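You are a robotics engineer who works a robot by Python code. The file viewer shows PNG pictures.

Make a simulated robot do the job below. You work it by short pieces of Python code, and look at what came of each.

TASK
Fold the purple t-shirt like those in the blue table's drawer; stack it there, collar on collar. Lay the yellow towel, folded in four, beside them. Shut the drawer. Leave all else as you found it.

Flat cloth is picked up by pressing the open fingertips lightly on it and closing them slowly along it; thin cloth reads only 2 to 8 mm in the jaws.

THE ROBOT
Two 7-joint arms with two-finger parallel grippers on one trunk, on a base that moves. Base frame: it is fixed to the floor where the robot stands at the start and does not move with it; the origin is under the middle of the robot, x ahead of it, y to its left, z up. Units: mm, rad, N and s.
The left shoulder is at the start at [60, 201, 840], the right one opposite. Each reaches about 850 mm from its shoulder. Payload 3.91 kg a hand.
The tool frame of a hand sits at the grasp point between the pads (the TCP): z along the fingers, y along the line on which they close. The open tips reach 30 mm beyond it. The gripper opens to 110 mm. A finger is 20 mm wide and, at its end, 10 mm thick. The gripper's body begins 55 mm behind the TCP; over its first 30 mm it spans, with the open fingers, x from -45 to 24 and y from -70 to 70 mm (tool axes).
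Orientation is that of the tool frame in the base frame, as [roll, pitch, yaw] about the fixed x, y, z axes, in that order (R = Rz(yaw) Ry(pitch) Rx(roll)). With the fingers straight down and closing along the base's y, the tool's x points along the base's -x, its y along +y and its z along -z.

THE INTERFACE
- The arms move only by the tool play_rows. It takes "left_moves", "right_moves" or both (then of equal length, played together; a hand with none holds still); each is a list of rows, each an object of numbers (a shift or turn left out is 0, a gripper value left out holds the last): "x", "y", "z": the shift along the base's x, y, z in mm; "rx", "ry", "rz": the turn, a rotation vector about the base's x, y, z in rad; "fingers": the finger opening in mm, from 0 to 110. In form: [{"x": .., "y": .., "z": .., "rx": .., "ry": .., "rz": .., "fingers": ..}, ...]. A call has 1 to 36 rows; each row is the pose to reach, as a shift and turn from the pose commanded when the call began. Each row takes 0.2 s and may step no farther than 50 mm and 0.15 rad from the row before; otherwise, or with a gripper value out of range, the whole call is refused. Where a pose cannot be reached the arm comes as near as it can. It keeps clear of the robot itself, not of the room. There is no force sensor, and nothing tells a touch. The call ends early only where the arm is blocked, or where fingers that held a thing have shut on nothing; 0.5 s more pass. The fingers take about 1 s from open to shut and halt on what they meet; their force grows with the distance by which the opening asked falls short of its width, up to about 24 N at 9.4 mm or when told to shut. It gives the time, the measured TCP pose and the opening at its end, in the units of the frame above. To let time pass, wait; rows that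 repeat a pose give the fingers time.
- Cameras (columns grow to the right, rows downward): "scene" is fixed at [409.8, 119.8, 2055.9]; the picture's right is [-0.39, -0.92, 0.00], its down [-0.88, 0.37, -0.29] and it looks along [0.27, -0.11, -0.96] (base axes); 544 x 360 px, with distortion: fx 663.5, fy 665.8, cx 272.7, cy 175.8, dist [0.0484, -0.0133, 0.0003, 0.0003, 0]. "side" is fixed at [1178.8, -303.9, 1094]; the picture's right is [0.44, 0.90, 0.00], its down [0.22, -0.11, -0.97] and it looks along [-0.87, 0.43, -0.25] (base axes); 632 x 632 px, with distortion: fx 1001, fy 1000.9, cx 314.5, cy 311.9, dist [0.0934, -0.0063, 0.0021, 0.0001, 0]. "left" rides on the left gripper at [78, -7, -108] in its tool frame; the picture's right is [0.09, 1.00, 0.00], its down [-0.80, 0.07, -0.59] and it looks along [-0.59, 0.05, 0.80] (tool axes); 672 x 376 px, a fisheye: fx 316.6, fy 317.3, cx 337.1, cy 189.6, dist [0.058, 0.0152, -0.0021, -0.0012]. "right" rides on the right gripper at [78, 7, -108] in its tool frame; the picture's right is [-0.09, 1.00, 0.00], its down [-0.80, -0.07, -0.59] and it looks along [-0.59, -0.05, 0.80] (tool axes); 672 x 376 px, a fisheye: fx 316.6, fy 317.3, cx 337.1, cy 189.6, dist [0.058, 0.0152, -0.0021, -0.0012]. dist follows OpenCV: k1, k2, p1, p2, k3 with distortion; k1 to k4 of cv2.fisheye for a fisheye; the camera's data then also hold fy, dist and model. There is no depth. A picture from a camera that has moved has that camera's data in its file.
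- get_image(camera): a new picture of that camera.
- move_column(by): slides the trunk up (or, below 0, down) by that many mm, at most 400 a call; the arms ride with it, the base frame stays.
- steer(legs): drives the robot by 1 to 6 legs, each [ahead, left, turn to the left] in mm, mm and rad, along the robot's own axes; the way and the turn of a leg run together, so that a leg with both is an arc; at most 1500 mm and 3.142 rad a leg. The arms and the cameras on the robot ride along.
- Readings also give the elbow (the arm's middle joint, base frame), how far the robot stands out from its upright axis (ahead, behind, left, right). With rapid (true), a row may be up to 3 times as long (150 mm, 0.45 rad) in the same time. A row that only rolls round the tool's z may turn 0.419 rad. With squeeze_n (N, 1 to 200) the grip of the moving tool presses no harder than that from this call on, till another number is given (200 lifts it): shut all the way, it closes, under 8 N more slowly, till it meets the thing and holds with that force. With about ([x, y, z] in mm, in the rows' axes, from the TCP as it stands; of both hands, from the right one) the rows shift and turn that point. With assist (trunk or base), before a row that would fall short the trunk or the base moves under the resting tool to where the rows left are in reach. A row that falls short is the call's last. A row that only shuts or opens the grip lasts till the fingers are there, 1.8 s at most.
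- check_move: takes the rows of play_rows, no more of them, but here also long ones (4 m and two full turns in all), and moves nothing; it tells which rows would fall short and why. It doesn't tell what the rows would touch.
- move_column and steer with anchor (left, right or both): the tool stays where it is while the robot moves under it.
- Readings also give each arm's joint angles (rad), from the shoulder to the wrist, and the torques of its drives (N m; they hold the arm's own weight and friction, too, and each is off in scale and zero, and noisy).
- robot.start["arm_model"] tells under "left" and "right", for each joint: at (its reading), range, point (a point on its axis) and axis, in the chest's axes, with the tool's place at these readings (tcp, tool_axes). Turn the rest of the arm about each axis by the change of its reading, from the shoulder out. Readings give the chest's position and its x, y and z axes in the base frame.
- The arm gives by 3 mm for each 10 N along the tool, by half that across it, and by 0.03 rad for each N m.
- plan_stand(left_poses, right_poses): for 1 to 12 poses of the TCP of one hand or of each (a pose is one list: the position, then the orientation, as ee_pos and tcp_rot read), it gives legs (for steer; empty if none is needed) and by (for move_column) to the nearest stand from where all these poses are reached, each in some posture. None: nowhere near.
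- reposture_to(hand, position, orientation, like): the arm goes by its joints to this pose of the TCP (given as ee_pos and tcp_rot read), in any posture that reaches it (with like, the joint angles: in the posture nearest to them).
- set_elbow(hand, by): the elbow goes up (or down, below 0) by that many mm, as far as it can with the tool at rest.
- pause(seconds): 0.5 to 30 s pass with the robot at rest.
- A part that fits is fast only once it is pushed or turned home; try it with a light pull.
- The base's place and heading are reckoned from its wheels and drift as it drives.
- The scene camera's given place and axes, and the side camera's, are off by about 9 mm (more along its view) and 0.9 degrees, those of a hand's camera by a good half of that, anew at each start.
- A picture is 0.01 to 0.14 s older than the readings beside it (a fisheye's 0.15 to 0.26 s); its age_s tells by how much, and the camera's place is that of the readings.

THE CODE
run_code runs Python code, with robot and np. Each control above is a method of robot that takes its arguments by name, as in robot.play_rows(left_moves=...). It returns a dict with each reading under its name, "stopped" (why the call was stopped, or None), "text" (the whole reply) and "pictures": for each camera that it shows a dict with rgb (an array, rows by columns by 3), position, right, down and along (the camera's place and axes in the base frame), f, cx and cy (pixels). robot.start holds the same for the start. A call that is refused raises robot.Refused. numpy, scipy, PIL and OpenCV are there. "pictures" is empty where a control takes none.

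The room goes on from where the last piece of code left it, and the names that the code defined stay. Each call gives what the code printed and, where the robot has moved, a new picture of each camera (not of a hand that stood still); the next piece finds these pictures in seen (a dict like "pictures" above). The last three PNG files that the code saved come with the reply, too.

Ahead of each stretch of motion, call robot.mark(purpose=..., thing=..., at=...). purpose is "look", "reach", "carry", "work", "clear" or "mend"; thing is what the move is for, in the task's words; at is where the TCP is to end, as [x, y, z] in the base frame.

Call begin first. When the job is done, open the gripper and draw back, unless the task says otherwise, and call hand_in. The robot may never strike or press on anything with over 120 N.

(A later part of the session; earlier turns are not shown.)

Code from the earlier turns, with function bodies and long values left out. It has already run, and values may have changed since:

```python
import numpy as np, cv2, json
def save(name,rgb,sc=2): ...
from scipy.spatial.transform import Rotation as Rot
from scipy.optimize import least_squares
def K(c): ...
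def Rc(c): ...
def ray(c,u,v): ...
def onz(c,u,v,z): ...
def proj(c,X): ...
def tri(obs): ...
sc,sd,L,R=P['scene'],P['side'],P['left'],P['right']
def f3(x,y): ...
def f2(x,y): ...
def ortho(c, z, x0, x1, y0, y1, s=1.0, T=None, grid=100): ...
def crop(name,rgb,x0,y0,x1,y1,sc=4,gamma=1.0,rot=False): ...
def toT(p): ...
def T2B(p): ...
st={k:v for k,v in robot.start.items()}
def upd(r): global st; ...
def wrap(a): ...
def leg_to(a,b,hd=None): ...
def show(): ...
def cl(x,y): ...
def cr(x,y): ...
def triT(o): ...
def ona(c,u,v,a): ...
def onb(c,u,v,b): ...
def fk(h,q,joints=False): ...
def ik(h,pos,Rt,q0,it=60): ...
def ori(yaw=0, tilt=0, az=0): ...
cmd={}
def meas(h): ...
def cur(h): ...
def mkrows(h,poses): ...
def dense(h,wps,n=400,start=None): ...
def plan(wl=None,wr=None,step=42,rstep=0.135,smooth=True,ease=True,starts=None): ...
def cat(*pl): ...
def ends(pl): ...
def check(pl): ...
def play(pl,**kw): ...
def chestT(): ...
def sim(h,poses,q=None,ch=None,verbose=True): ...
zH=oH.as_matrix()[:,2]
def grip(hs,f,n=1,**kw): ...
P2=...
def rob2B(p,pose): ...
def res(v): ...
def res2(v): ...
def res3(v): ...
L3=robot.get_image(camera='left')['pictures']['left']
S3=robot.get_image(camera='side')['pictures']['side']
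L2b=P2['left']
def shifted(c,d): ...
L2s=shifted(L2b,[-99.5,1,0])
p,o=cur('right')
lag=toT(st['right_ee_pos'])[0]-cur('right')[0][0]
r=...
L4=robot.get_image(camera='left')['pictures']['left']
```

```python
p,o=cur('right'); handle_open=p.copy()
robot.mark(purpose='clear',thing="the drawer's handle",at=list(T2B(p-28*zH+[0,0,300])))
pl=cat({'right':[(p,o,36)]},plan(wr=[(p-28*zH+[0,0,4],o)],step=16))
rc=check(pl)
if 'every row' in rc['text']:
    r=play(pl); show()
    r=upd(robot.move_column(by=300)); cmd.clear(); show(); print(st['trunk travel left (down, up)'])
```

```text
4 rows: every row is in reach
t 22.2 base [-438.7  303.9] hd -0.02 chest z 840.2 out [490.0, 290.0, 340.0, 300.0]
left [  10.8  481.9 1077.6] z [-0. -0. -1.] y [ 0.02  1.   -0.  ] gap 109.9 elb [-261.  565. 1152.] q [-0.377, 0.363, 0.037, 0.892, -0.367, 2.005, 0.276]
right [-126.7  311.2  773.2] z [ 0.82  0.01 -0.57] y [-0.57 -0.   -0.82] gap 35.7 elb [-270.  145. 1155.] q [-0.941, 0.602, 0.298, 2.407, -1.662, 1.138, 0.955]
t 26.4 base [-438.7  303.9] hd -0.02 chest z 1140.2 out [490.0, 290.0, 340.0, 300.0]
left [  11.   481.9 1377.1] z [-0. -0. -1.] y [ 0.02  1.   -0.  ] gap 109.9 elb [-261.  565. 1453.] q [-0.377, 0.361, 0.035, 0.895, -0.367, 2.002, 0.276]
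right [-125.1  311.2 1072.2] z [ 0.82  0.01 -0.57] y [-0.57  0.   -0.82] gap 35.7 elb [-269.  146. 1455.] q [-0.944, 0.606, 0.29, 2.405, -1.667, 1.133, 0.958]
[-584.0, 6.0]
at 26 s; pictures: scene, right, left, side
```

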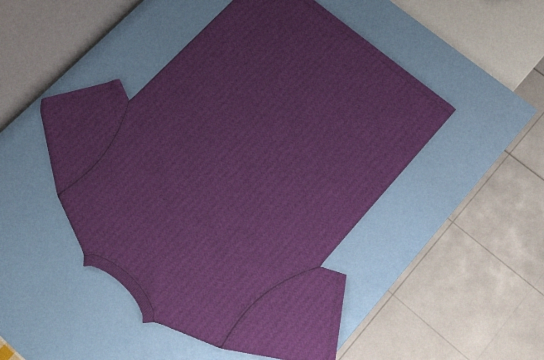

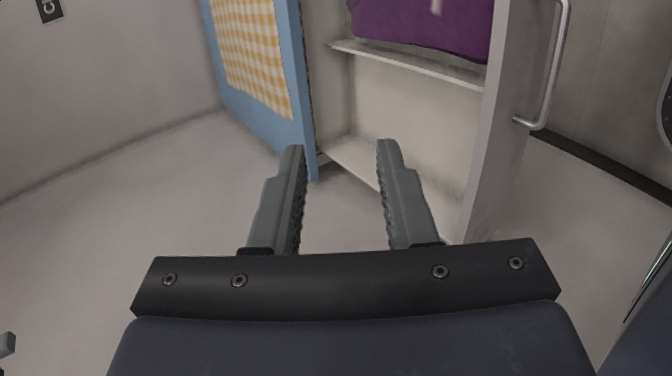

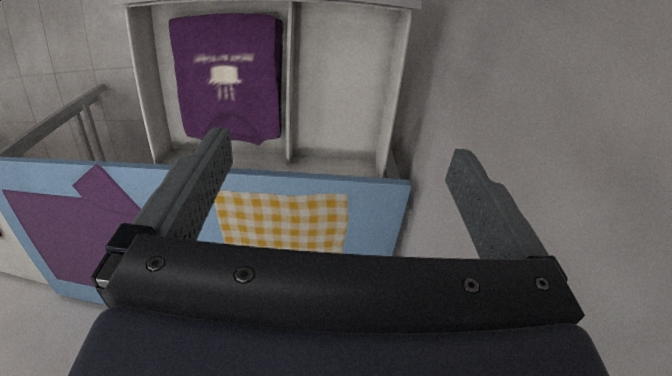

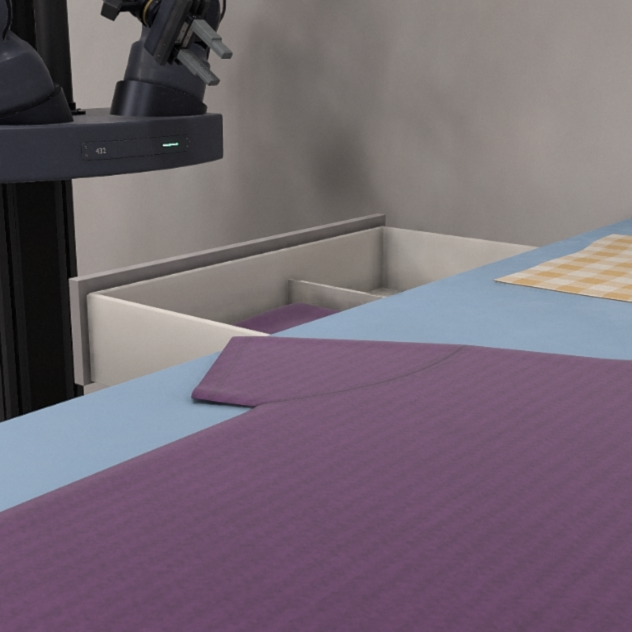

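```python
P5=dict(seen); L5,R5,S5=P5['left'],P5['right'],P5['side']
pose=st['robot x, y, heading']
def res3(v): return np.r_[proj(sd,rob2B([v[0],v[1],v[2]],[0,0,0.006]))[0]-[147,250],proj(S5,rob2B([v[0],v[1],v[3]],pose))[0]-[74,220]]
o=least_squares(res3,[-80,80,800,800]); print('column corner',o.x.round())
save('a.png',ortho(L5,722,-100,500,-100,700,s=0.7,T=T2B,grid=50),1)
save('b.png',ortho(R5,845,300,1200,0,800,s=1,T=T2B,grid=50),1)
for n,a,b in (('text r',(135,150),(135,150)),): pass
ZT=845
def stand(a,b,z=1140,hd=0): return np.array([a,b,z],float),Rot.from_euler('z',hd).as_matrix()
def tipTCP(a,b,o,z=None,h=0):
    # TCP such that the middle of the fingertips' lowest edge is at (a,b,z+h)
    z=ZT if z is None else z; M=o.as_matrix()
    return np.array([a,b,z+h])-30*M[:,2]+np.array([0,0,10*abs(M[2,0])])
ch=stand(90,-390); c0,_=chestT()
oL=ori(0,0); oR=ori(90,0)
sts={h:(meas(h)[0]-c0+ch[0],meas(h)[1]) for h in('left','right')}
pl=plan(wl=[(tipTCP(395,-176,oL,h=100),oL),(tipTCP(395,-176,oL),oL),(tipTCP(500,-176,oL,h=150),oL)],wr=[(tipTCP(495,-672,oR,h=100),oR),(tipTCP(495,-672,oR),oR),(tipTCP(520,-672,oR,h=60),oR)],starts=sts)
qs={h:sim(h,pl[h],ch=ch)[0] for h in pl}
ch2=stand(255,-390); sts={h:(v[0]+[165,0,0],v[1]) for h,v in ends(pl).items()}
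oL2=ori(0,15,180)
pl=plan(wl=[(tipTCP(807,-176,oL2),oL2)],wr=[(tipTCP(707,-672,oR),oR)],starts=sts)
qs={h:sim(h,pl[h],qs[h],ch=ch2)[0] for h in pl}
ch3=stand(385,-390); sts={h:(v[0]+[130,0,80],v[1]) for h,v in ends(pl).items()}
oL3=ori(0,30,0)
pl=plan(wl=[(tipTCP(1075,-176,oL3),oL3),(tipTCP(869,-176,oL,h=180),oL3),(tipTCP(663,-176,oL),oL)],wr=[(tipTCP(975,-672,oR),oR),(tipTCP(869,-672,oR,h=90),oR),(tipTCP(763,-672,oR),oR)],starts=sts)
qs={h:sim(h,pl[h],qs[h],ch=ch3)[0] for h in pl}
```

```text
column corner [-118.   86.  838.  796.]
left err 0.1 margin 0.07 q [ 0.02  0.41  0.08  1.96 -0.51  0.87  0.41] elbow end [ 282.  -80. 1431.] min [ 150. -154. 1391.] max [ 373.  -73. 1460.]
right err 0.1 margin 0.12 q [ 0.16  0.61 -0.05  1.9  -0.55  0.64 -1.33] elbow end [ 339. -716. 1390.] min [ 189. -716. 1364.] max [ 372. -572. 1464.]
left err 0.1 margin 0.77 q [ 0.1   1.16  0.07  1.08 -0.45  1.2   0.22] elbow end [ 622. -114. 1257.] min [ 474. -114. 1257.] max [ 622.  -83. 1418.]
right err 0.1 margin 0.77 q [ 0.18  0.8  -0.08  1.79 -0.58  0.54 -1.31] elbow end [ 551. -714. 1347.] min [ 510. -716. 1347.] max [ 551. -714. 1386.]
left err 0.2 margin 0.22 q [-0.34  0.79 -0.54  2.43 -0.82 -0.03  0.77] elbow end [ 669. -182. 1392.] min [ 531. -182. 1262.] max [ 751. -104. 1456.]
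right err 0.1 margin 0.59 q [ 0.16  0.7  -0.17  2.06 -0.69  0.37 -1.21] elbow end [ 659. -712. 1371.] min [ 628. -718. 1277.] max [ 732. -702. 1394.]
at 26 s; pictures: a.png, b.png
```

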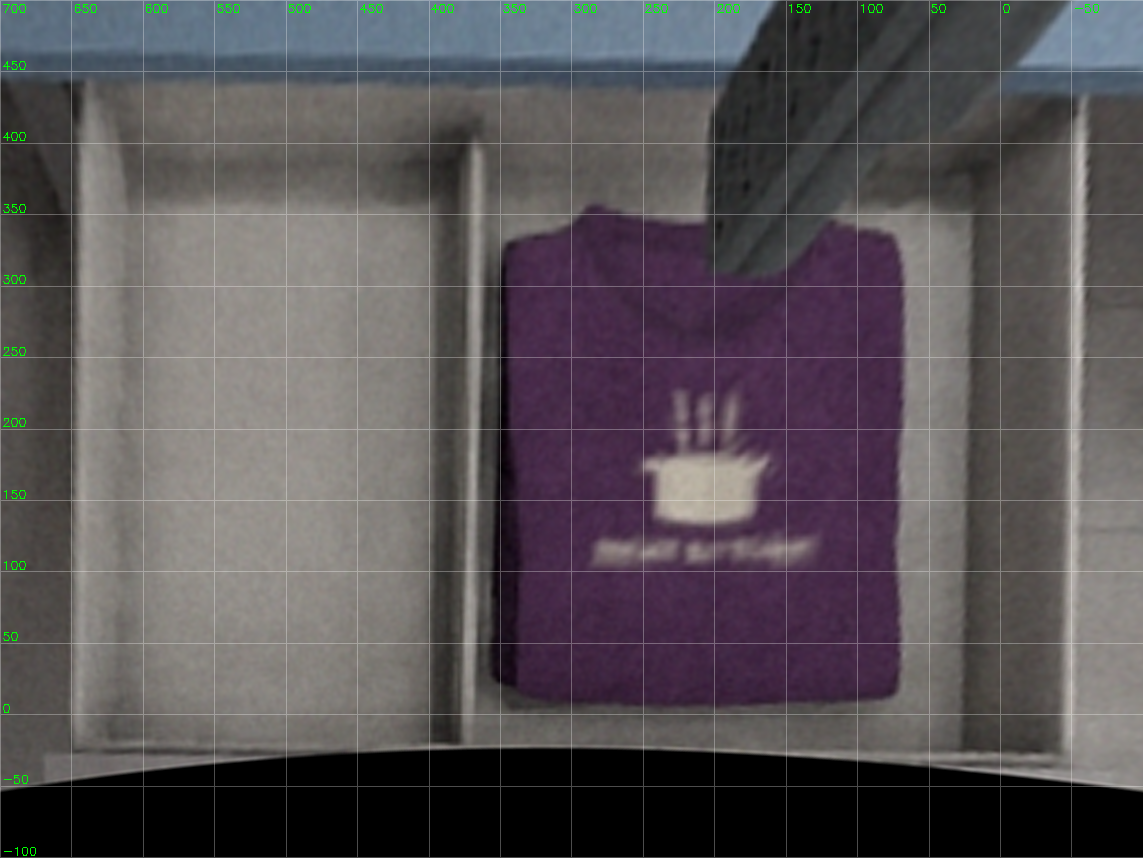

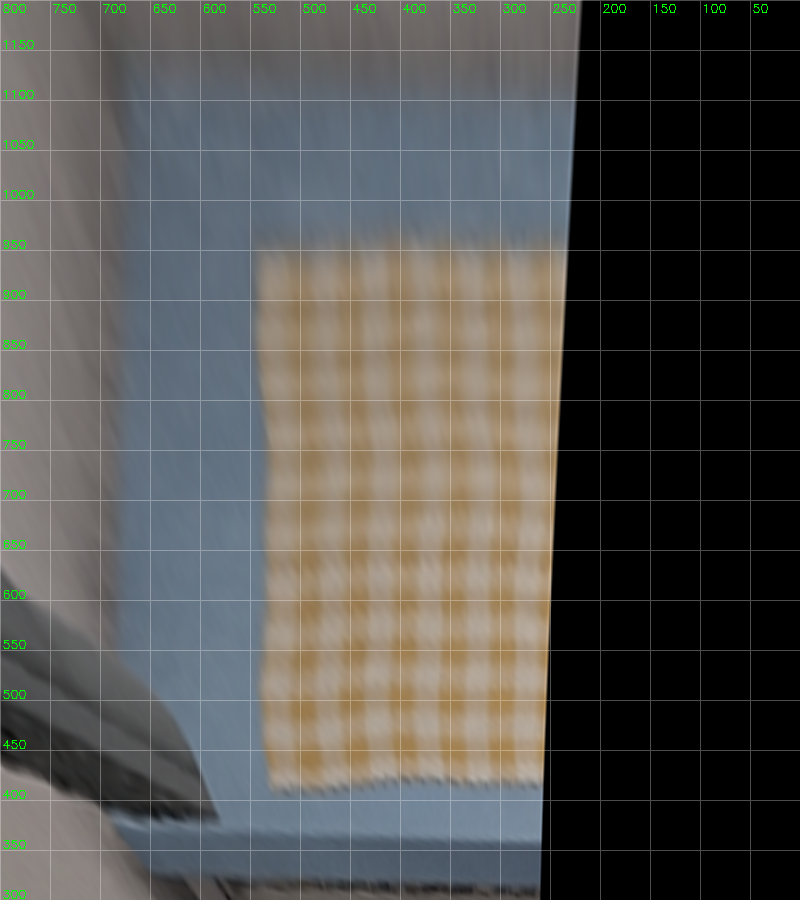

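```python
gL=tipTCP(395,-176,oL); gR=tipTCP(495,-672,oR)
robot.mark(purpose='reach',thing='the purple t-shirt',at=list(T2B(gL)))
r=upd(robot.steer(legs=[leg_to(90,-390)])); cmd.clear(); show()
P6=dict(left=robot.get_image(camera='left')['pictures']['left'],right=robot.get_image(camera='right')['pictures']['right'])
pl=plan(wl=[(gL+[0,0,60],oL,50)],wr=[(gR+[0,0,60],oR,50)])
rc=check(pl)
if 'every row' in rc['text']: r=play(pl); show()
```

```text
t 31.1 base [  83.1 -393. ] hd 0.001 chest z 1140.2 out [490.0, 290.0, 340.0, 300.0]
left [ 530.5 -202.1 1377.8] z [-0. -0. -1.] y [-0.  1. -0.] gap 109.9 elb [ 256. -127. 1453.] q [-0.377, 0.361, 0.037, 0.895, -0.367, 2.004, 0.276]
right [ 398.  -376.  1073.3] z [ 0.82  0.03 -0.57] y [-0.57 -0.01 -0.82] gap 35.7 elb [ 258. -546. 1455.] q [-0.946, 0.602, 0.291, 2.405, -1.662, 1.134, 0.955]
12 rows: every row is in reach
t 34.6 base [  83.  -392.8] hd 0.001 chest z 1140.2 out [470.0, 290.0, 340.0, 420.0]
left [ 394.4 -177.5  935.4] z [-0.  0. -1.] y [-0.  1.  0.] gap 50.5 elb [ 297. -113. 1431.] q [-0.157, 0.475, -0.246, 2.361, -0.688, 0.379, 0.588]
right [ 495.4 -672.6  933.7] z [ 0. -0. -1.] y [-1.  0. -0.] gap 49.9 elb [ 320. -749. 1387.] q [0.325, 0.572, 0.15, 1.984, -0.742, 0.653, -1.155]
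at 35 s; pictures: scene, right, left, side
```

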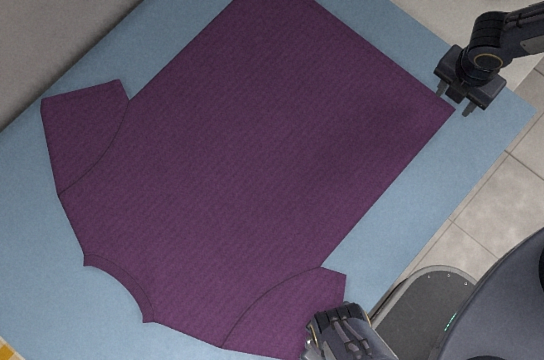

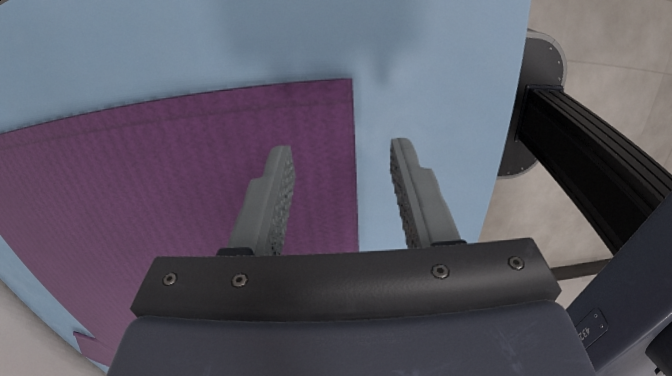

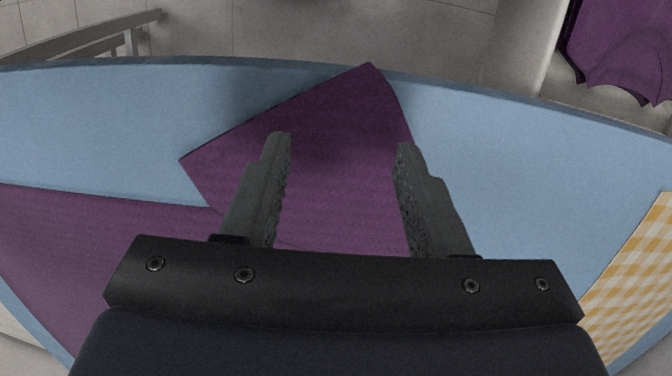

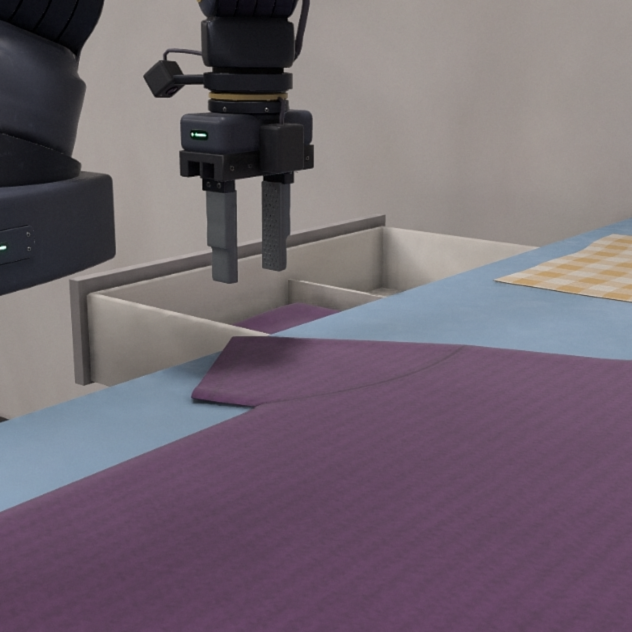

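```python
P7=dict(seen); st7=dict(st)
def tool(h,s=None):
    s=s or st; return np.array(s[h+'_ee_pos']),Rot.from_euler('xyz',s[h+'_tcp_rot']).as_matrix()
def tips(h,s=None):
    s=s or st; p,M=tool(h,s); g_=s[h+'_finger_gap']/2
    return np.array([p+M@np.array([x,sy*y,30]) for sy in(-1,1) for x in(10,-10) for y in(g_,g_+10)])
def zoom(c,x0,y0,x1,y1,k=6,pts=None,gamma=0.7):
    a=(255*(c['rgb'][y0:y1,x0:x1]/255.)**gamma).astype(np.uint8); a=cv2.resize(a,None,fx=k,fy=k,interpolation=cv2.INTER_CUBIC)
    if pts is not None:
        for u,v in proj(c,pts): cv2.circle(a,(int((u-x0+.5)*k),int((v-y0+.5)*k)),3,(255,0,0),-1)
    return a
save('a.png',np.vstack([zoom(P7['left'],240,115,450,200,7,tips('left')),zoom(P7['right'],240,115,450,200,7,tips('right'))]),1)
save('b.png',zoom(P7['side'],180,230,320,420,6,tips('left')),1)
save('c.png',zoom(P7['scene'],420,70,500,130,12,tips('right')),1)
```

```text
at 35 s; pictures: a.png, b.png, c.png
```

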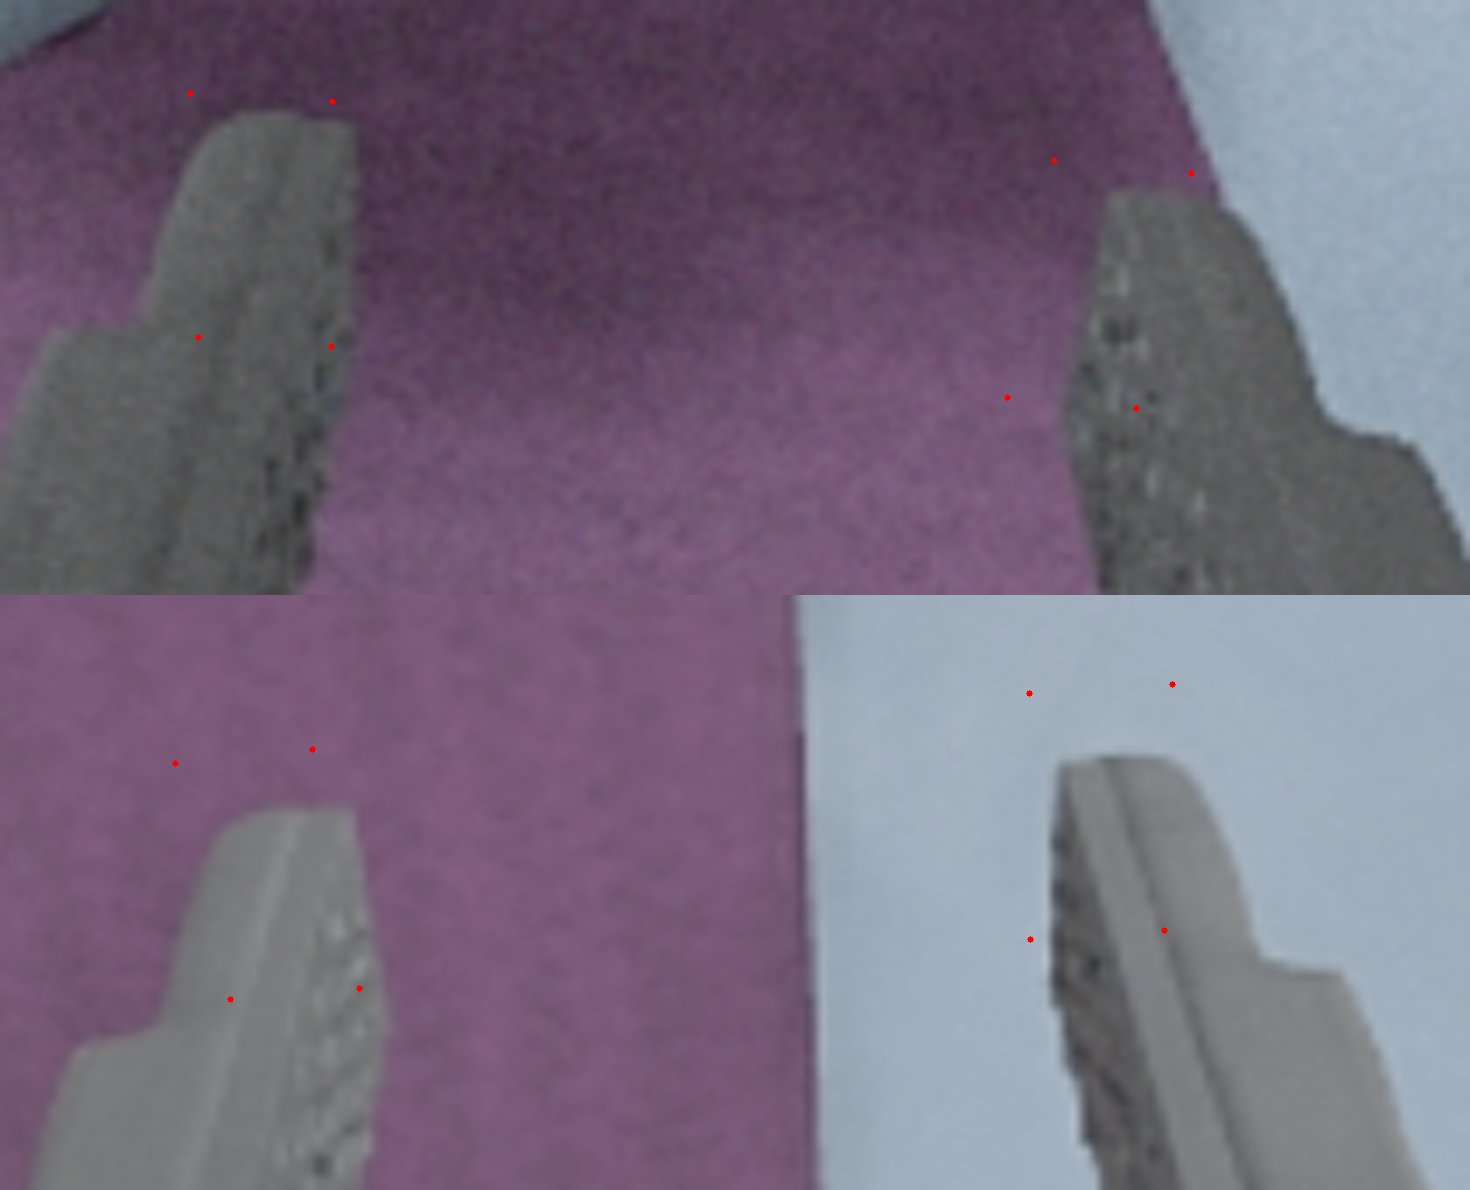

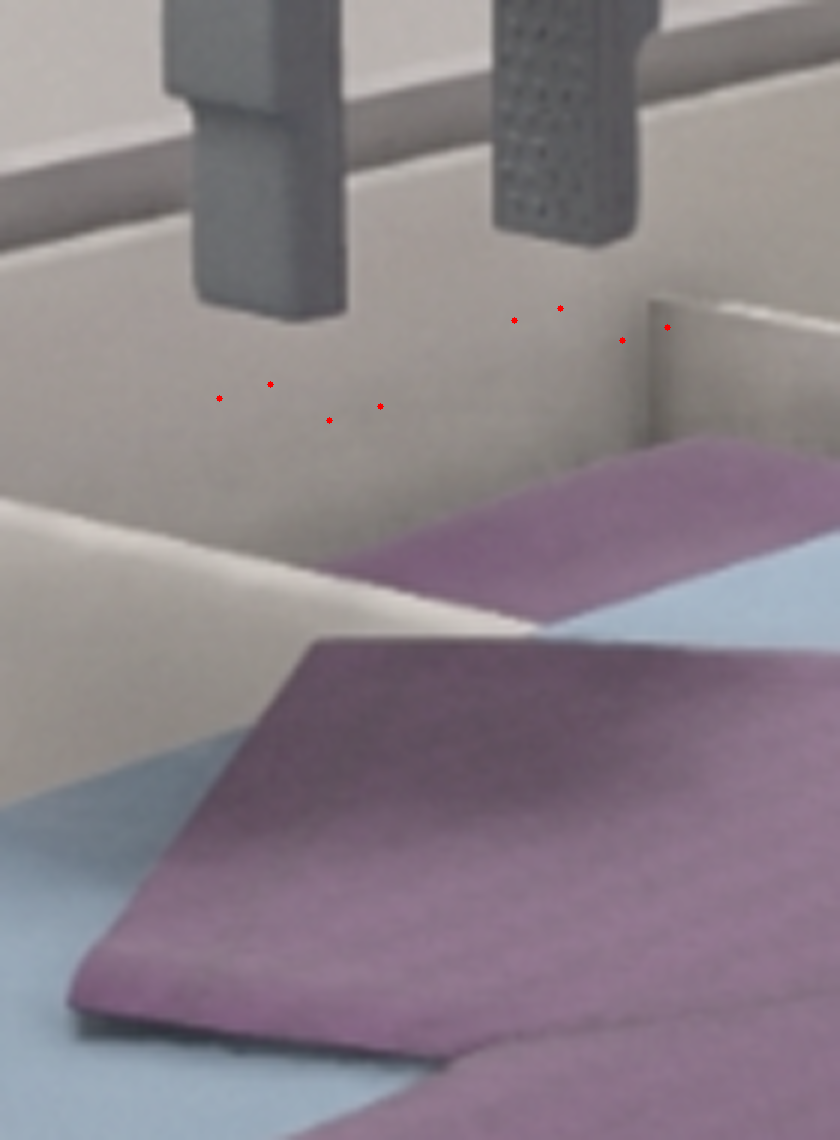

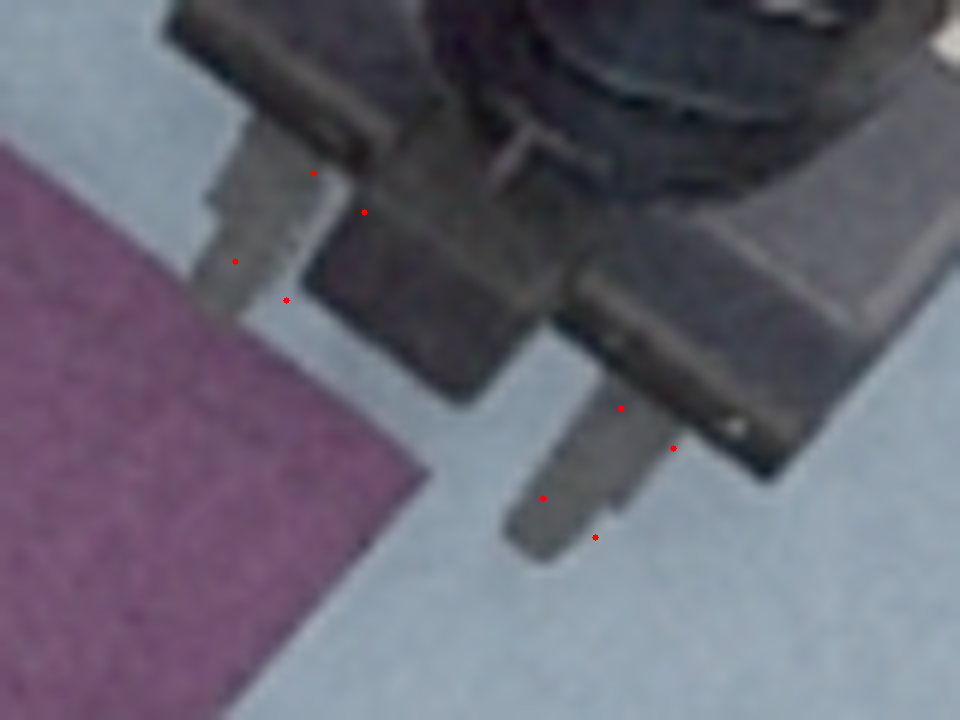

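```python
save('a.png',np.vstack([zoom(P6['left'],0,0,672,270,2),zoom(P6['right'],0,0,672,270,2)]),1)
save('b.png',np.vstack([zoom(P7['left'],0,0,672,270,2),zoom(P7['right'],0,0,672,376,2)]),1)
save('c.png',zoom(L5,0,0,672,376,2),1)
```

```text
at 35 s; pictures: a.png, b.png, c.png
```

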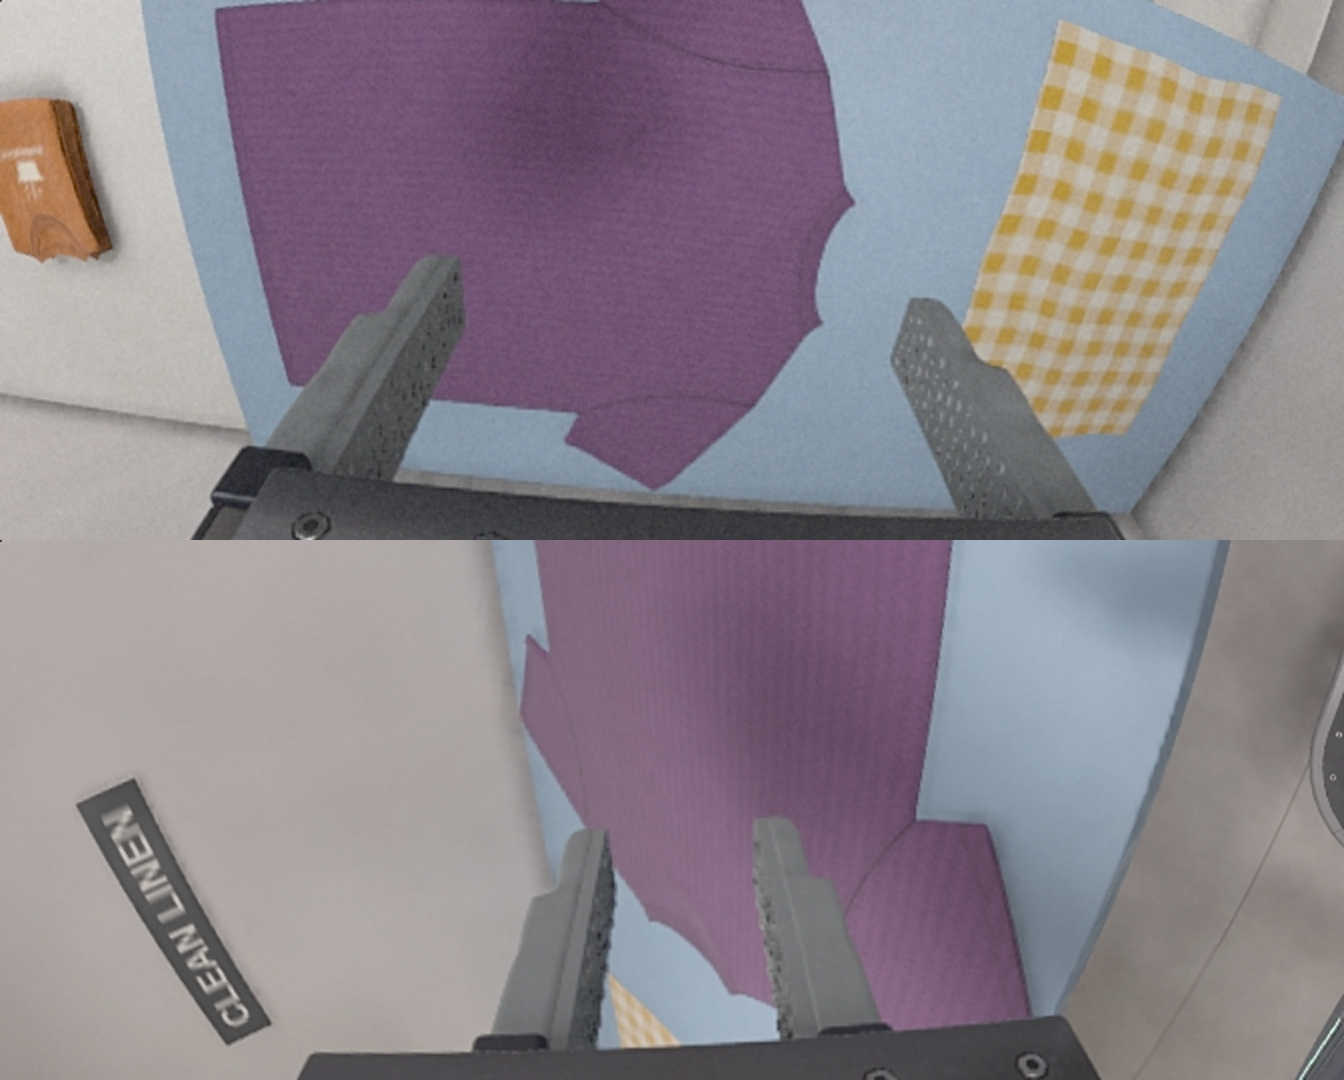

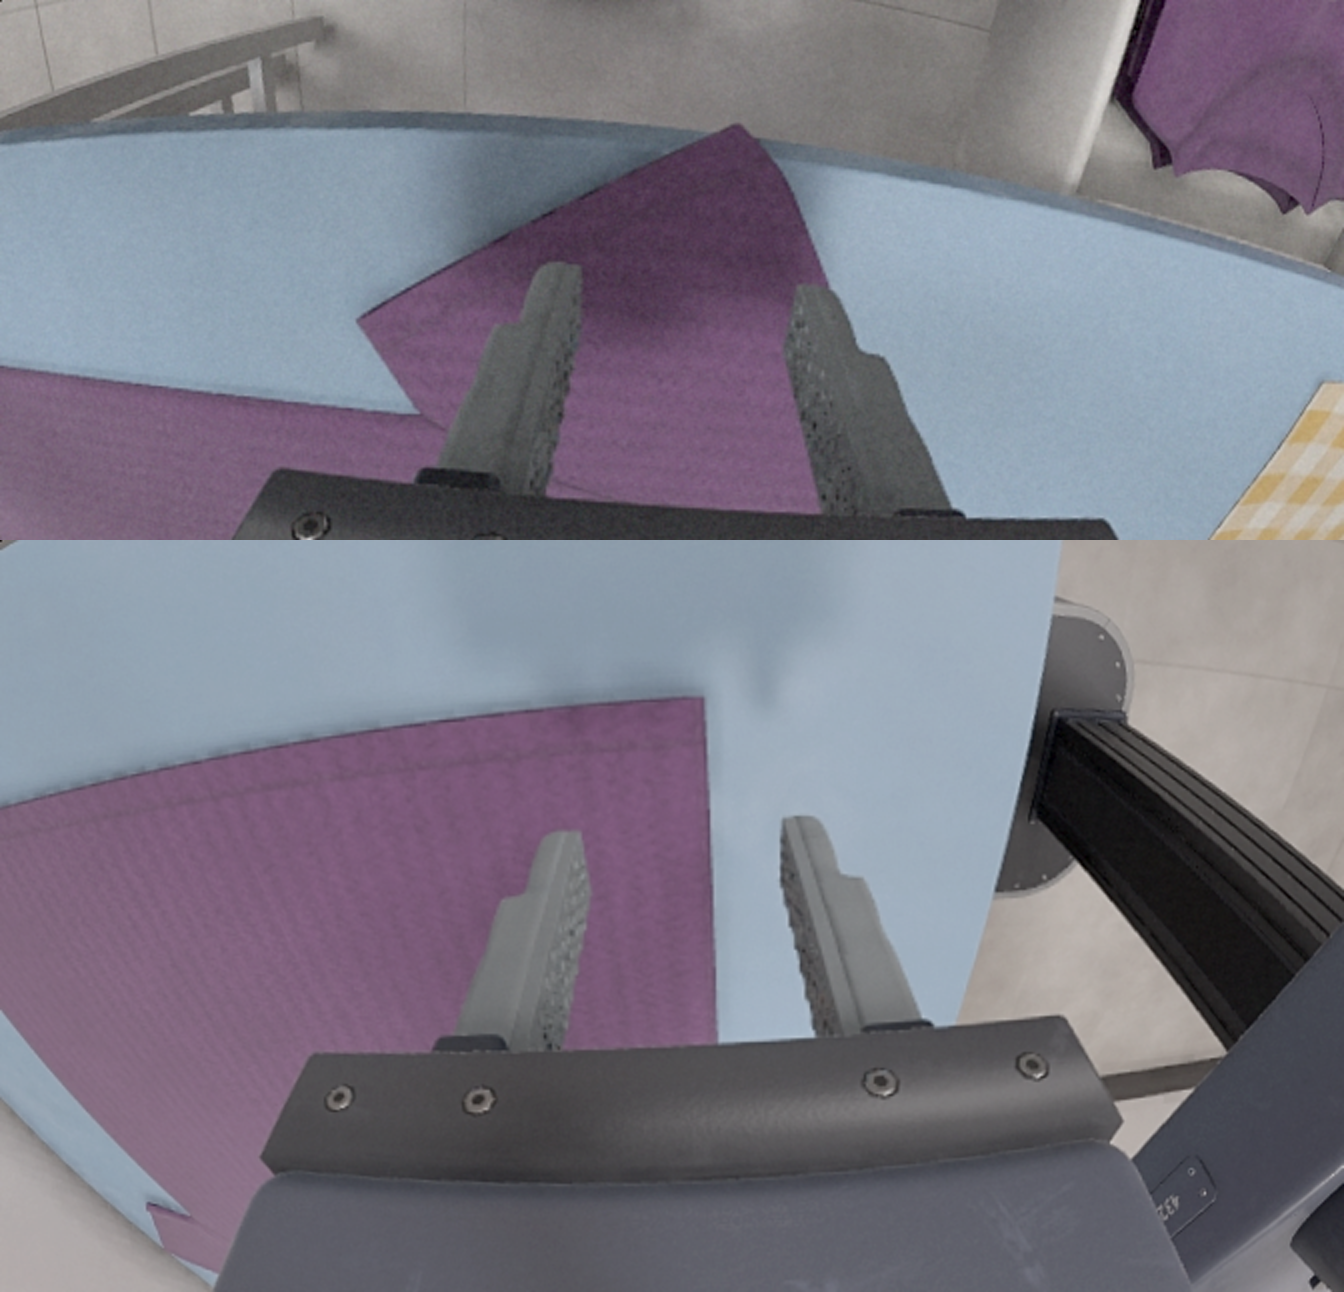

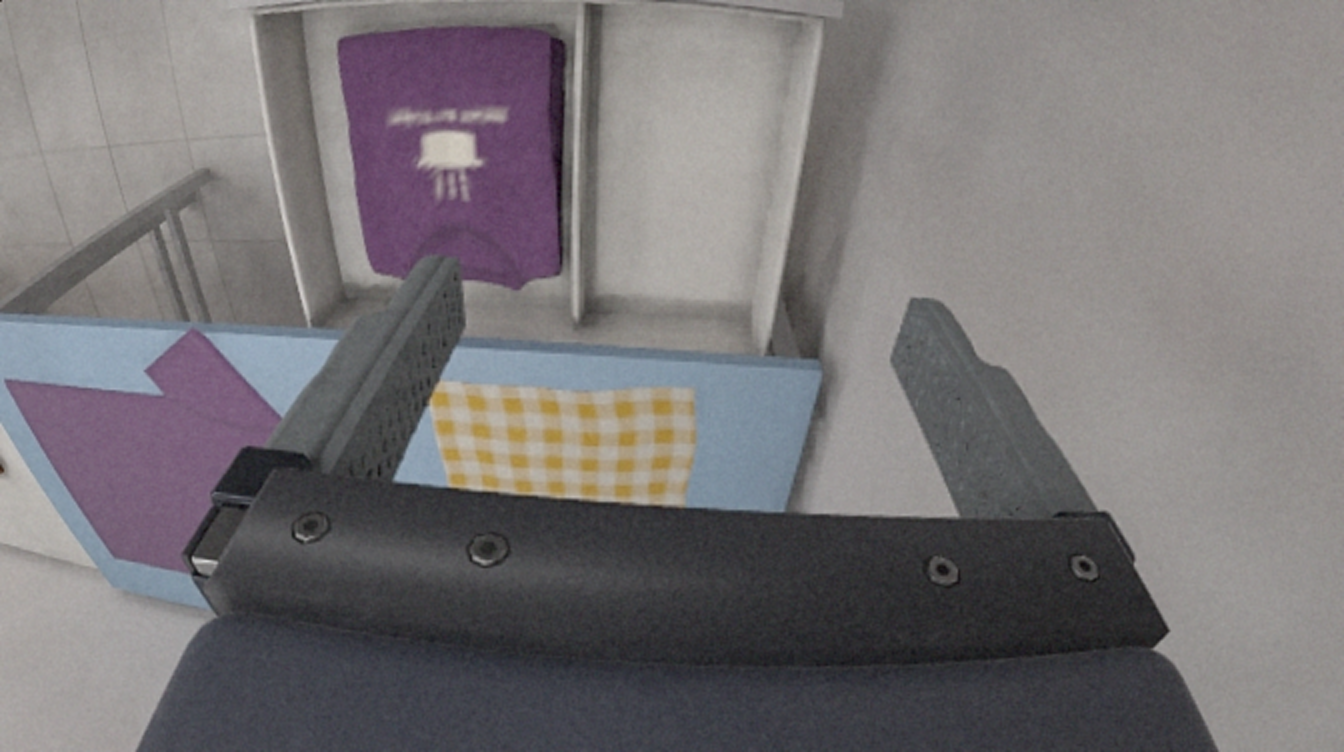

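```python
L6,R6,L7,R7=P6['left'],P6['right'],P7['left'],P7['right']
V={'sc':(sc,'scene',None),'sd':(sd,'side',None),'L0':(L,'left',0),'R0':(R,'right',0),'L5':(L5,'left',1),'L6':(L6,'left',None),'R6':(R6,'right',None),'L7':(L7,'left',None),'R7':(R7,'right',None)}
def g2(x,y): return f2(x,y-540)
OB={'armN':dict(sc=f3(961,800),sd=(254.8,406.5),L0=f2(305,278),R0=f2(808,416),L7=f2(419,414),R6=g2(917,820),L5=f2(163,395)),
'cuffN':dict(sc=f3(1039,826),sd=(190.8,396.7),L0=f2(246,231),R0=f2(757,381),L7=f2(357,320),R6=g2(988,826),L5=f2(145,370)),
'tipN':dict(sd=(232.2,336.2),L0=f2(340,10),R0=f2(907,181),L7=f2(738,123),L5=f2(193,328)),
'hemN':dict(sc=(455.6,108.7),L0=f2(40,428),R7=g2(704,697),L6=f2(216,9),L5=f2(5,379)),
'colN':dict(sc=f3(429,968),L0=f2(805,361),R0=f2(1184,420),L6=f2(855,203),R6=g2(731,995)),
'colF':dict(sc=f3(251,798),L0=f2(842,512),R0=f2(1176,520),L6=f2(823,323),R6=g2(650,920)),
'shN':dict(sd=(466,346),L0=f2(650,206),R0=f2(1116,328),L6=f2(829,73)),
'shF':dict(sc=f3(174,586),L6=f2(755,405)),
'armF':dict(sc=f3(387,303),L6=f2(577,413),R6=g2(549,653),R7=g2(191,1217)),
'cuffF':dict(sc=f3(358,237),L6=f2(564,441),R6=g2(527,633),R7=g2(146,1203)),
'tipF':dict(sc=f3(124,297),L6=f2(654,490),R6=g2(520,713)),
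'hemF':dict(L6=f2(290,385),L5=f2(114,557)),
'tw1':dict(sd=(495,281),L7=f2(1323,382),L6=f2(1060,20)),
'tw2':dict(sd=(612,234),L6=f2(1280,97),L5=f2(695,389)),
}
dzs=dict(tipN=1,tw1=-2,tw2=-2)
def adj(c,d):
    c=dict(c); M=Rc(c); c['position']=np.array(c['position'])+M.T@d[:3]; M2=(M.T@Rot.from_rotvec(d[3:]).as_matrix()).T
    c['right'],c['down'],c['along']=M2; return c
def drift(c,d,piv=(0,0)):
    c=dict(c); Rz=Rot.from_euler('z',d[2]).as_matrix(); pv=np.r_[piv,0]
    c['position']=Rz@(np.array(c['position'])-pv)+pv+np.r_[d[0],d[1],0]
    for k in('right','down','along'): c[k]=Rz@np.array(c[k])
    return c
def tp(h,s,x,sy,out=0):
    p,M=tool(h,s); return p+M@np.array([x,sy*(s[h+'_finger_gap']/2+out),30])
s0=robot.start
FT=[('L7',tp('left',st7,10,-1),(290.1,132.4)),('L7',tp('left',st7,-10,-1),(290.2,167.6)),('L7',tp('left',st7,10,1),(398.1,141.9)),('L7',tp('left',st7,-10,1),(390.9,174.5)),
('R7',tp('right',st7,10,-1),(289.9,144.9)),('R7',tp('right',st7,-10,-1),(295.2,177.4)),('R7',tp('right',st7,10,1),(390.9,138.8)),('R7',tp('right',st7,-10,1),(389.5,172.4)),
('sd',tp('left',st7,-10,-1),(237.3,281.3)),('sd',tp('left',st7,10,1),(261.8,267.3)),('sd',tp('left',st7,-10,1),(279.2,270.7)),
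('sc',tp('right',st7,-10,1),(461.2,114.1)),('sc',tp('right',st7,-10,-1),(438,97.3))]
FT0=[('L0',tp('left',s0,10,-1),f2(459,257)),('L0',tp('left',s0,-10,-1),f2(465,320)),('L0',tp('left',s0,10,1),f2(911,298)),('L0',tp('left',s0,-10,1),f2(891,359)),
('R0',tp('right',s0,10,-1),f2(470,300)),('R0',tp('right',s0,-10,-1),f2(486,358)),('R0',tp('right',s0,10,1),f2(899,273)),('R0',tp('right',s0,-10,1),f2(889,337))]
names=list(OB); cams=['scene','side','left','right']
X0=np.array([tri([(V[k][0],*uv) for k,uv in OB[n].items()])[0] for n in names])
def resid(v,pr=False):
    C={k:v[6*i:6*i+6] for i,k in enumerate(cams)}; Dr=v[24:30].reshape(2,3); z0=v[30]; X=v[31:].reshape(-1,3); r=[]
    A={k:adj(c,C[n]) for k,(c,n,d) in V.items()}
    B={k:(drift(A[k],Dr[d]) if d is not None else A[k]) for k,(c,n,d) in V.items()}
    for n,x in zip(names,X):
        e=[proj(B[k],x)[0]-uv for k,uv in OB[n].items()]; r+=list(np.ravel(e)/0.7); r.append((x[2]-z0-dzs.get(n,0))/1.5)
        if pr: print(n,toT(x).round(1),np.round(e,1).tolist())
    for k,x,uv in FT+FT0:
        e=proj(A[k],x)[0]-uv; r+=list(e/(1.5 if k[0] in 'LR' else 0.8))
        if pr: print(k,e.round(1),end=' ')
    for k in cams:
        sg=(6,0.011) if k in('scene','side') else (3.3,0.006); r+=list(C[k][:3]/sg[0])+list(C[k][3:]/sg[1])
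    r+=list((Dr/[8,8,0.01]).ravel())
    return np.array(r)
o=least_squares(resid,np.r_[np.zeros(30),840,X0.ravel()],x_scale='jac',loss='soft_l1'); v=o.x; resid(v,True)
CAL={k:v[6*i:6*i+6].copy() for i,k in enumerate(cams)}; print(); print({k:x.round(4).tolist() for k,x in CAL.items()},v[24:31].round(3))
print('sd z',np.sqrt(np.linalg.inv(o.jac.T@o.jac)[30,30]))
PT={n:toT(x) for n,x in zip(names,v[31:].reshape(-1,3))}
```

```text
armN [ 489.7 -279.9  841.7] [[-0.0, 0.2], [0.0, -0.2], [-0.1, 0.2], [0.9, -0.3], [-0.2, 0.1], [0.5, -0.6], [0.7, -0.0]]
cuffN [ 443.6 -298.1  843.3] [[-0.2, 0.4], [-0.5, -0.1], [0.2, 0.2], [0.7, 0.2], [0.3, -0.2], [0.2, -0.7], [-0.2, 0.4]]
tipN [ 361.6 -163.7  842. ] [[0.5, 0.0], [-0.5, -0.3], [0.3, 0.5], [-0.1, -0.2], [0.2, -0.5]]
hemN [ 486.3 -695.1  841.2] [[-0.2, 0.2], [-0.4, -0.2], [-0.2, 0.1], [-0.3, -0.0], [-0.4, -0.3]]
colN [666.6   4.5 842.5] [[-0.1, 0.2], [-0.0, 0.3], [-0.5, -0.2], [0.2, 0.1], [0.3, -0.0]]
colF [820.2   1.5 842.5] [[-0.0, -0.4], [0.2, -1.2], [-0.8, 0.1], [0.1, 0.3], [-0.2, 0.3]]
shN [532.2 -52.6 841.5] [[1.0, -0.2], [-0.3, 0.0], [-0.1, -0.4], [-0.3, -1.1]]
shF [952.3 -60.1 841.7] [[0.1, 0.4], [-0.3, 0.4]]
armF [ 987.  -287.1  841.1] [[0.4, -0.1], [1.0, 0.1], [1.0, -0.3], [-0.8, 1.4]]
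cuffF [1034.7 -306.8  842.4] [[-0.3, 0.3], [0.3, -0.6], [1.9, -1.1], [-1.4, 0.5]]
tipF [1121.  -177.6  841.7] [[0.3, -0.6], [0.2, 0.3], [0.7, 0.6]]
hemF [ 980.3 -703.8  841.8] [[-0.1, -0.2], [0.2, 0.2]]
tw1 [431.6 184.2 839.2] [[-0.5, 0.1], [0.1, 0.2], [0.2, 0.9]]
tw2 [421.2 535.1 839.3] [[0.1, 0.0], [0.3, -0.3], [-0.2, 0.2]]
L7 [ 1.7 -0.4] L7 [0.9 0.2] L7 [-0.8 -0.7] L7 [-1.1  1.2] R7 [ 0.5 -0.4] R7 [ 0.9 -0.4] R7 [-1.4 -0.7] R7 [-0.7 -1. ] sd [1.1 0.3] sd [-1.  0.] sd [-0.5  0.2] sc [-0.5 -1. ] sc [ 1.1 -0.3] L0 [ 1.2 -0.6] L0 [1.4 3.5] L0 [-1.  -1.8] L0 [-1.7  0.6] R0 [-0.7  0.8] R0 [0.3 2.9] R0 [-2.8  0.3] R0 [-2.  1.] 
{'scene': [-0.9598, -1.478, -1.5756, 0.0055, 0.0046, 0.0136], 'side': [-0.8247, -2.2321, -2.9606, -0.0176, 0.006, -0.012], 'left': [-3.5232, -1.3589, 3.7226, 0.006, 0.0048, -0.0038], 'right': [-3.6287, -4.6095, -5.8719, -0.0078, 0.0098, -0.0099]} [ 4.36900e+00  3.65100e+00 -4.00000e-03  2.78200e+00  3.94500e+00
 -3.00000e-03  8.41751e+02]
sd z 0.8093610332142933
at 35 s; pictures: none, as the robot has not moved
```

```python
ZT=838
def cam(n,pics=None):
    c=(pics or seen)[n]; return adj(c,CAL[n])
def look(n): return adj(robot.get_image(camera=n)['pictures'][n],CAL[n])
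def force(h,t0):
    c,A=chestT(); p,M,pts,axs=fk(h,st[h+'_joint angles'],True); J=np.cross(axs,(p+30*M[:,2]-pts)/1000)
    dt=np.array(st[h+'_joint torques'])-np.array(t0)
    return (-A@np.linalg.lstsq(J,dt,rcond=None)[0]).round(1)
def lag():
    for h in cmd: print(h,'cmd',cmd[h][0].round(1),'lag',(meas(h)[0]-cmd[h][0]).round(1),'gap',st[h+'_finger_gap'],'tq',st[h+'_joint torques'])
lag(); t0={h:st[h+'_joint torques'] for h in('left','right')}
oL=ori(-0.9,0); oR=ori(89.1,0)
gL=tipTCP(395,-177,oL); gR=tipTCP(498,-683,oR)
pl=plan(wl=[(gL+[0,0,14],oL),(gL+[0,0,0],oL)],wr=[(gR+[0,0,14],oR),(gR+[0,0,1],oR)],step=14)
r=play(pl); lag(); print({h:force(h,t0[h]) for h in t0})
```

```text
left cmd [ 395. -176.  935.] lag [-0.6 -1.5  0.4] gap 50.5 tq [-3.34, -8.06, 2.14, -1.6, 0.07, 0.05, 0.07]
right cmd [ 495. -672.  935.] lag [ 0.4 -0.6 -1.3] gap 49.9 tq [-4.21, -12.99, 2.04, -5.03, -0.03, -0.02, 0.04]
left cmd [ 395. -177.  868.] lag [-0.  -1.4  4.1] gap 49.3 tq [-2.47, -7.06, 1.41, -0.4, 0.09, -0.1, 0.03]
right cmd [ 498. -683.  869.] lag [ 0.2 -0.6  3. ] gap 49.6 tq [-2.89, -10.4, 0.83, -2.54, 0.0, 0.0, 0.02]
{'left': array([ 1.8, -1.1,  2.8]), 'right': array([ 3.3, -0.2,  5.6])}
at 37 s; pictures: scene, right, left, side
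```

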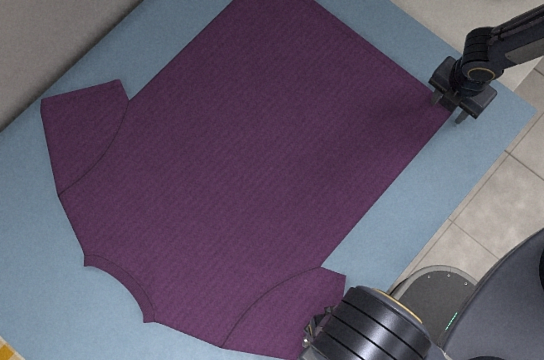

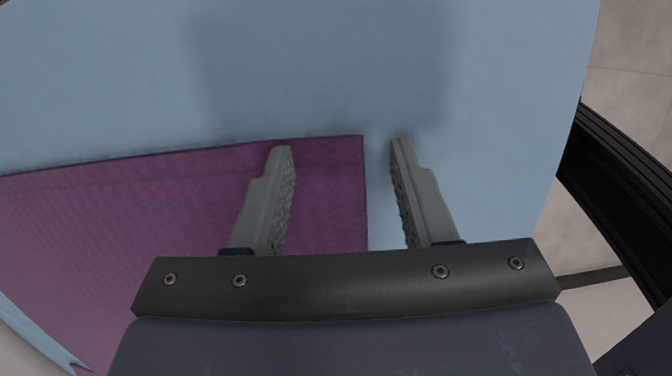

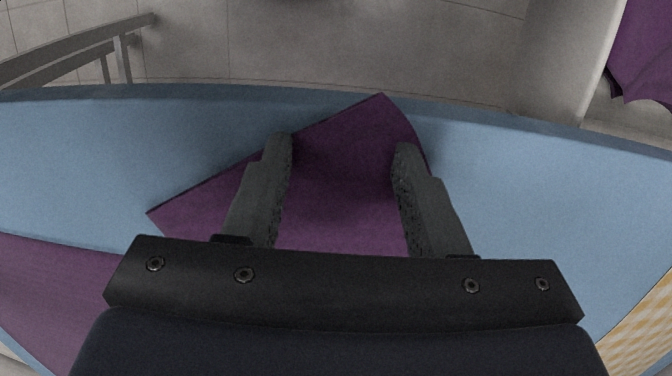

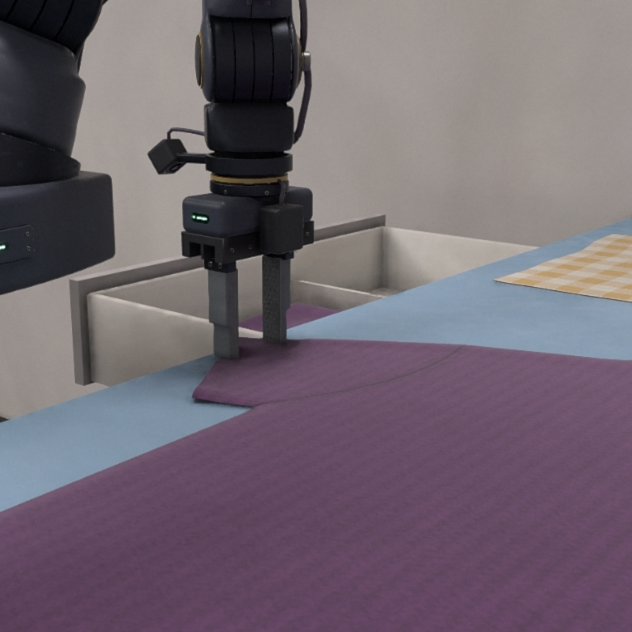

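```python
def pinch(hs,f0=50):
    fs=list(np.arange(f0-8,9,-8))+[0]
    return play({h:[(*cur(h),float(f)) for f in fs] for h in hs})
r=pinch(['left','right']); lag()
```

```text
left cmd [ 395. -177.  868.] lag [ 0.1 -1.9  4.1] gap 4.1 tq [-2.91, -6.17, 0.41, -0.65, -0.04, -0.04, 0.04]
right cmd [ 498. -683.  869.] lag [ 2.1 -0.5  3.2] gap 4.6 tq [-1.97, -9.49, 0.22, -0.66, 0.13, 0.41, 0.05]
at 40 s; pictures: scene, right, left, side
```

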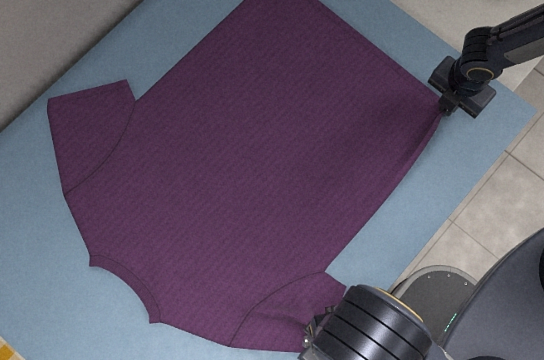

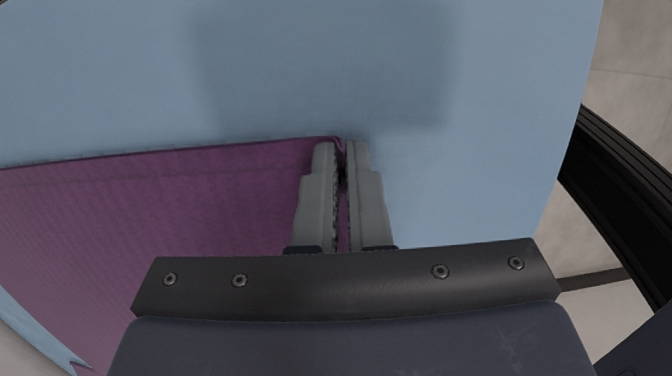

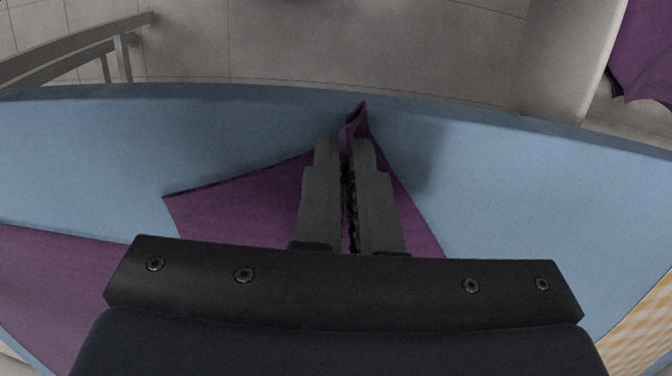

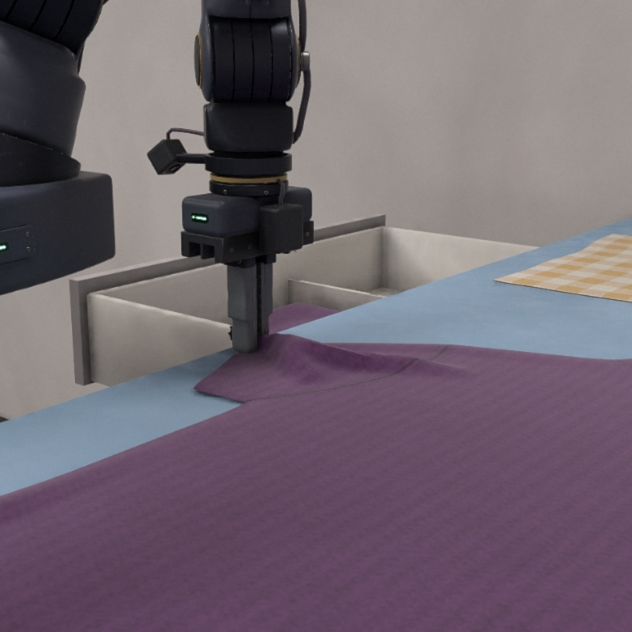

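```python
def omap(name='a.png',c=None,z=842,box=(300,1200,-850,100),s=0.9,gamma=0.8):
    c=c or cam('scene'); c=dict(c); c['rgb']=(255*(c['rgb']/255.)**gamma).astype(np.uint8)
    save(name,ortho(c,z,*box,s=s,T=T2B,grid=50),1)
omap()
save('b.png',np.vstack([zoom(seen['left'],220,80,480,260,4),zoom(seen['right'],220,80,480,260,4)]),1)
```

```text
at 40 s; pictures: a.png, b.png
```

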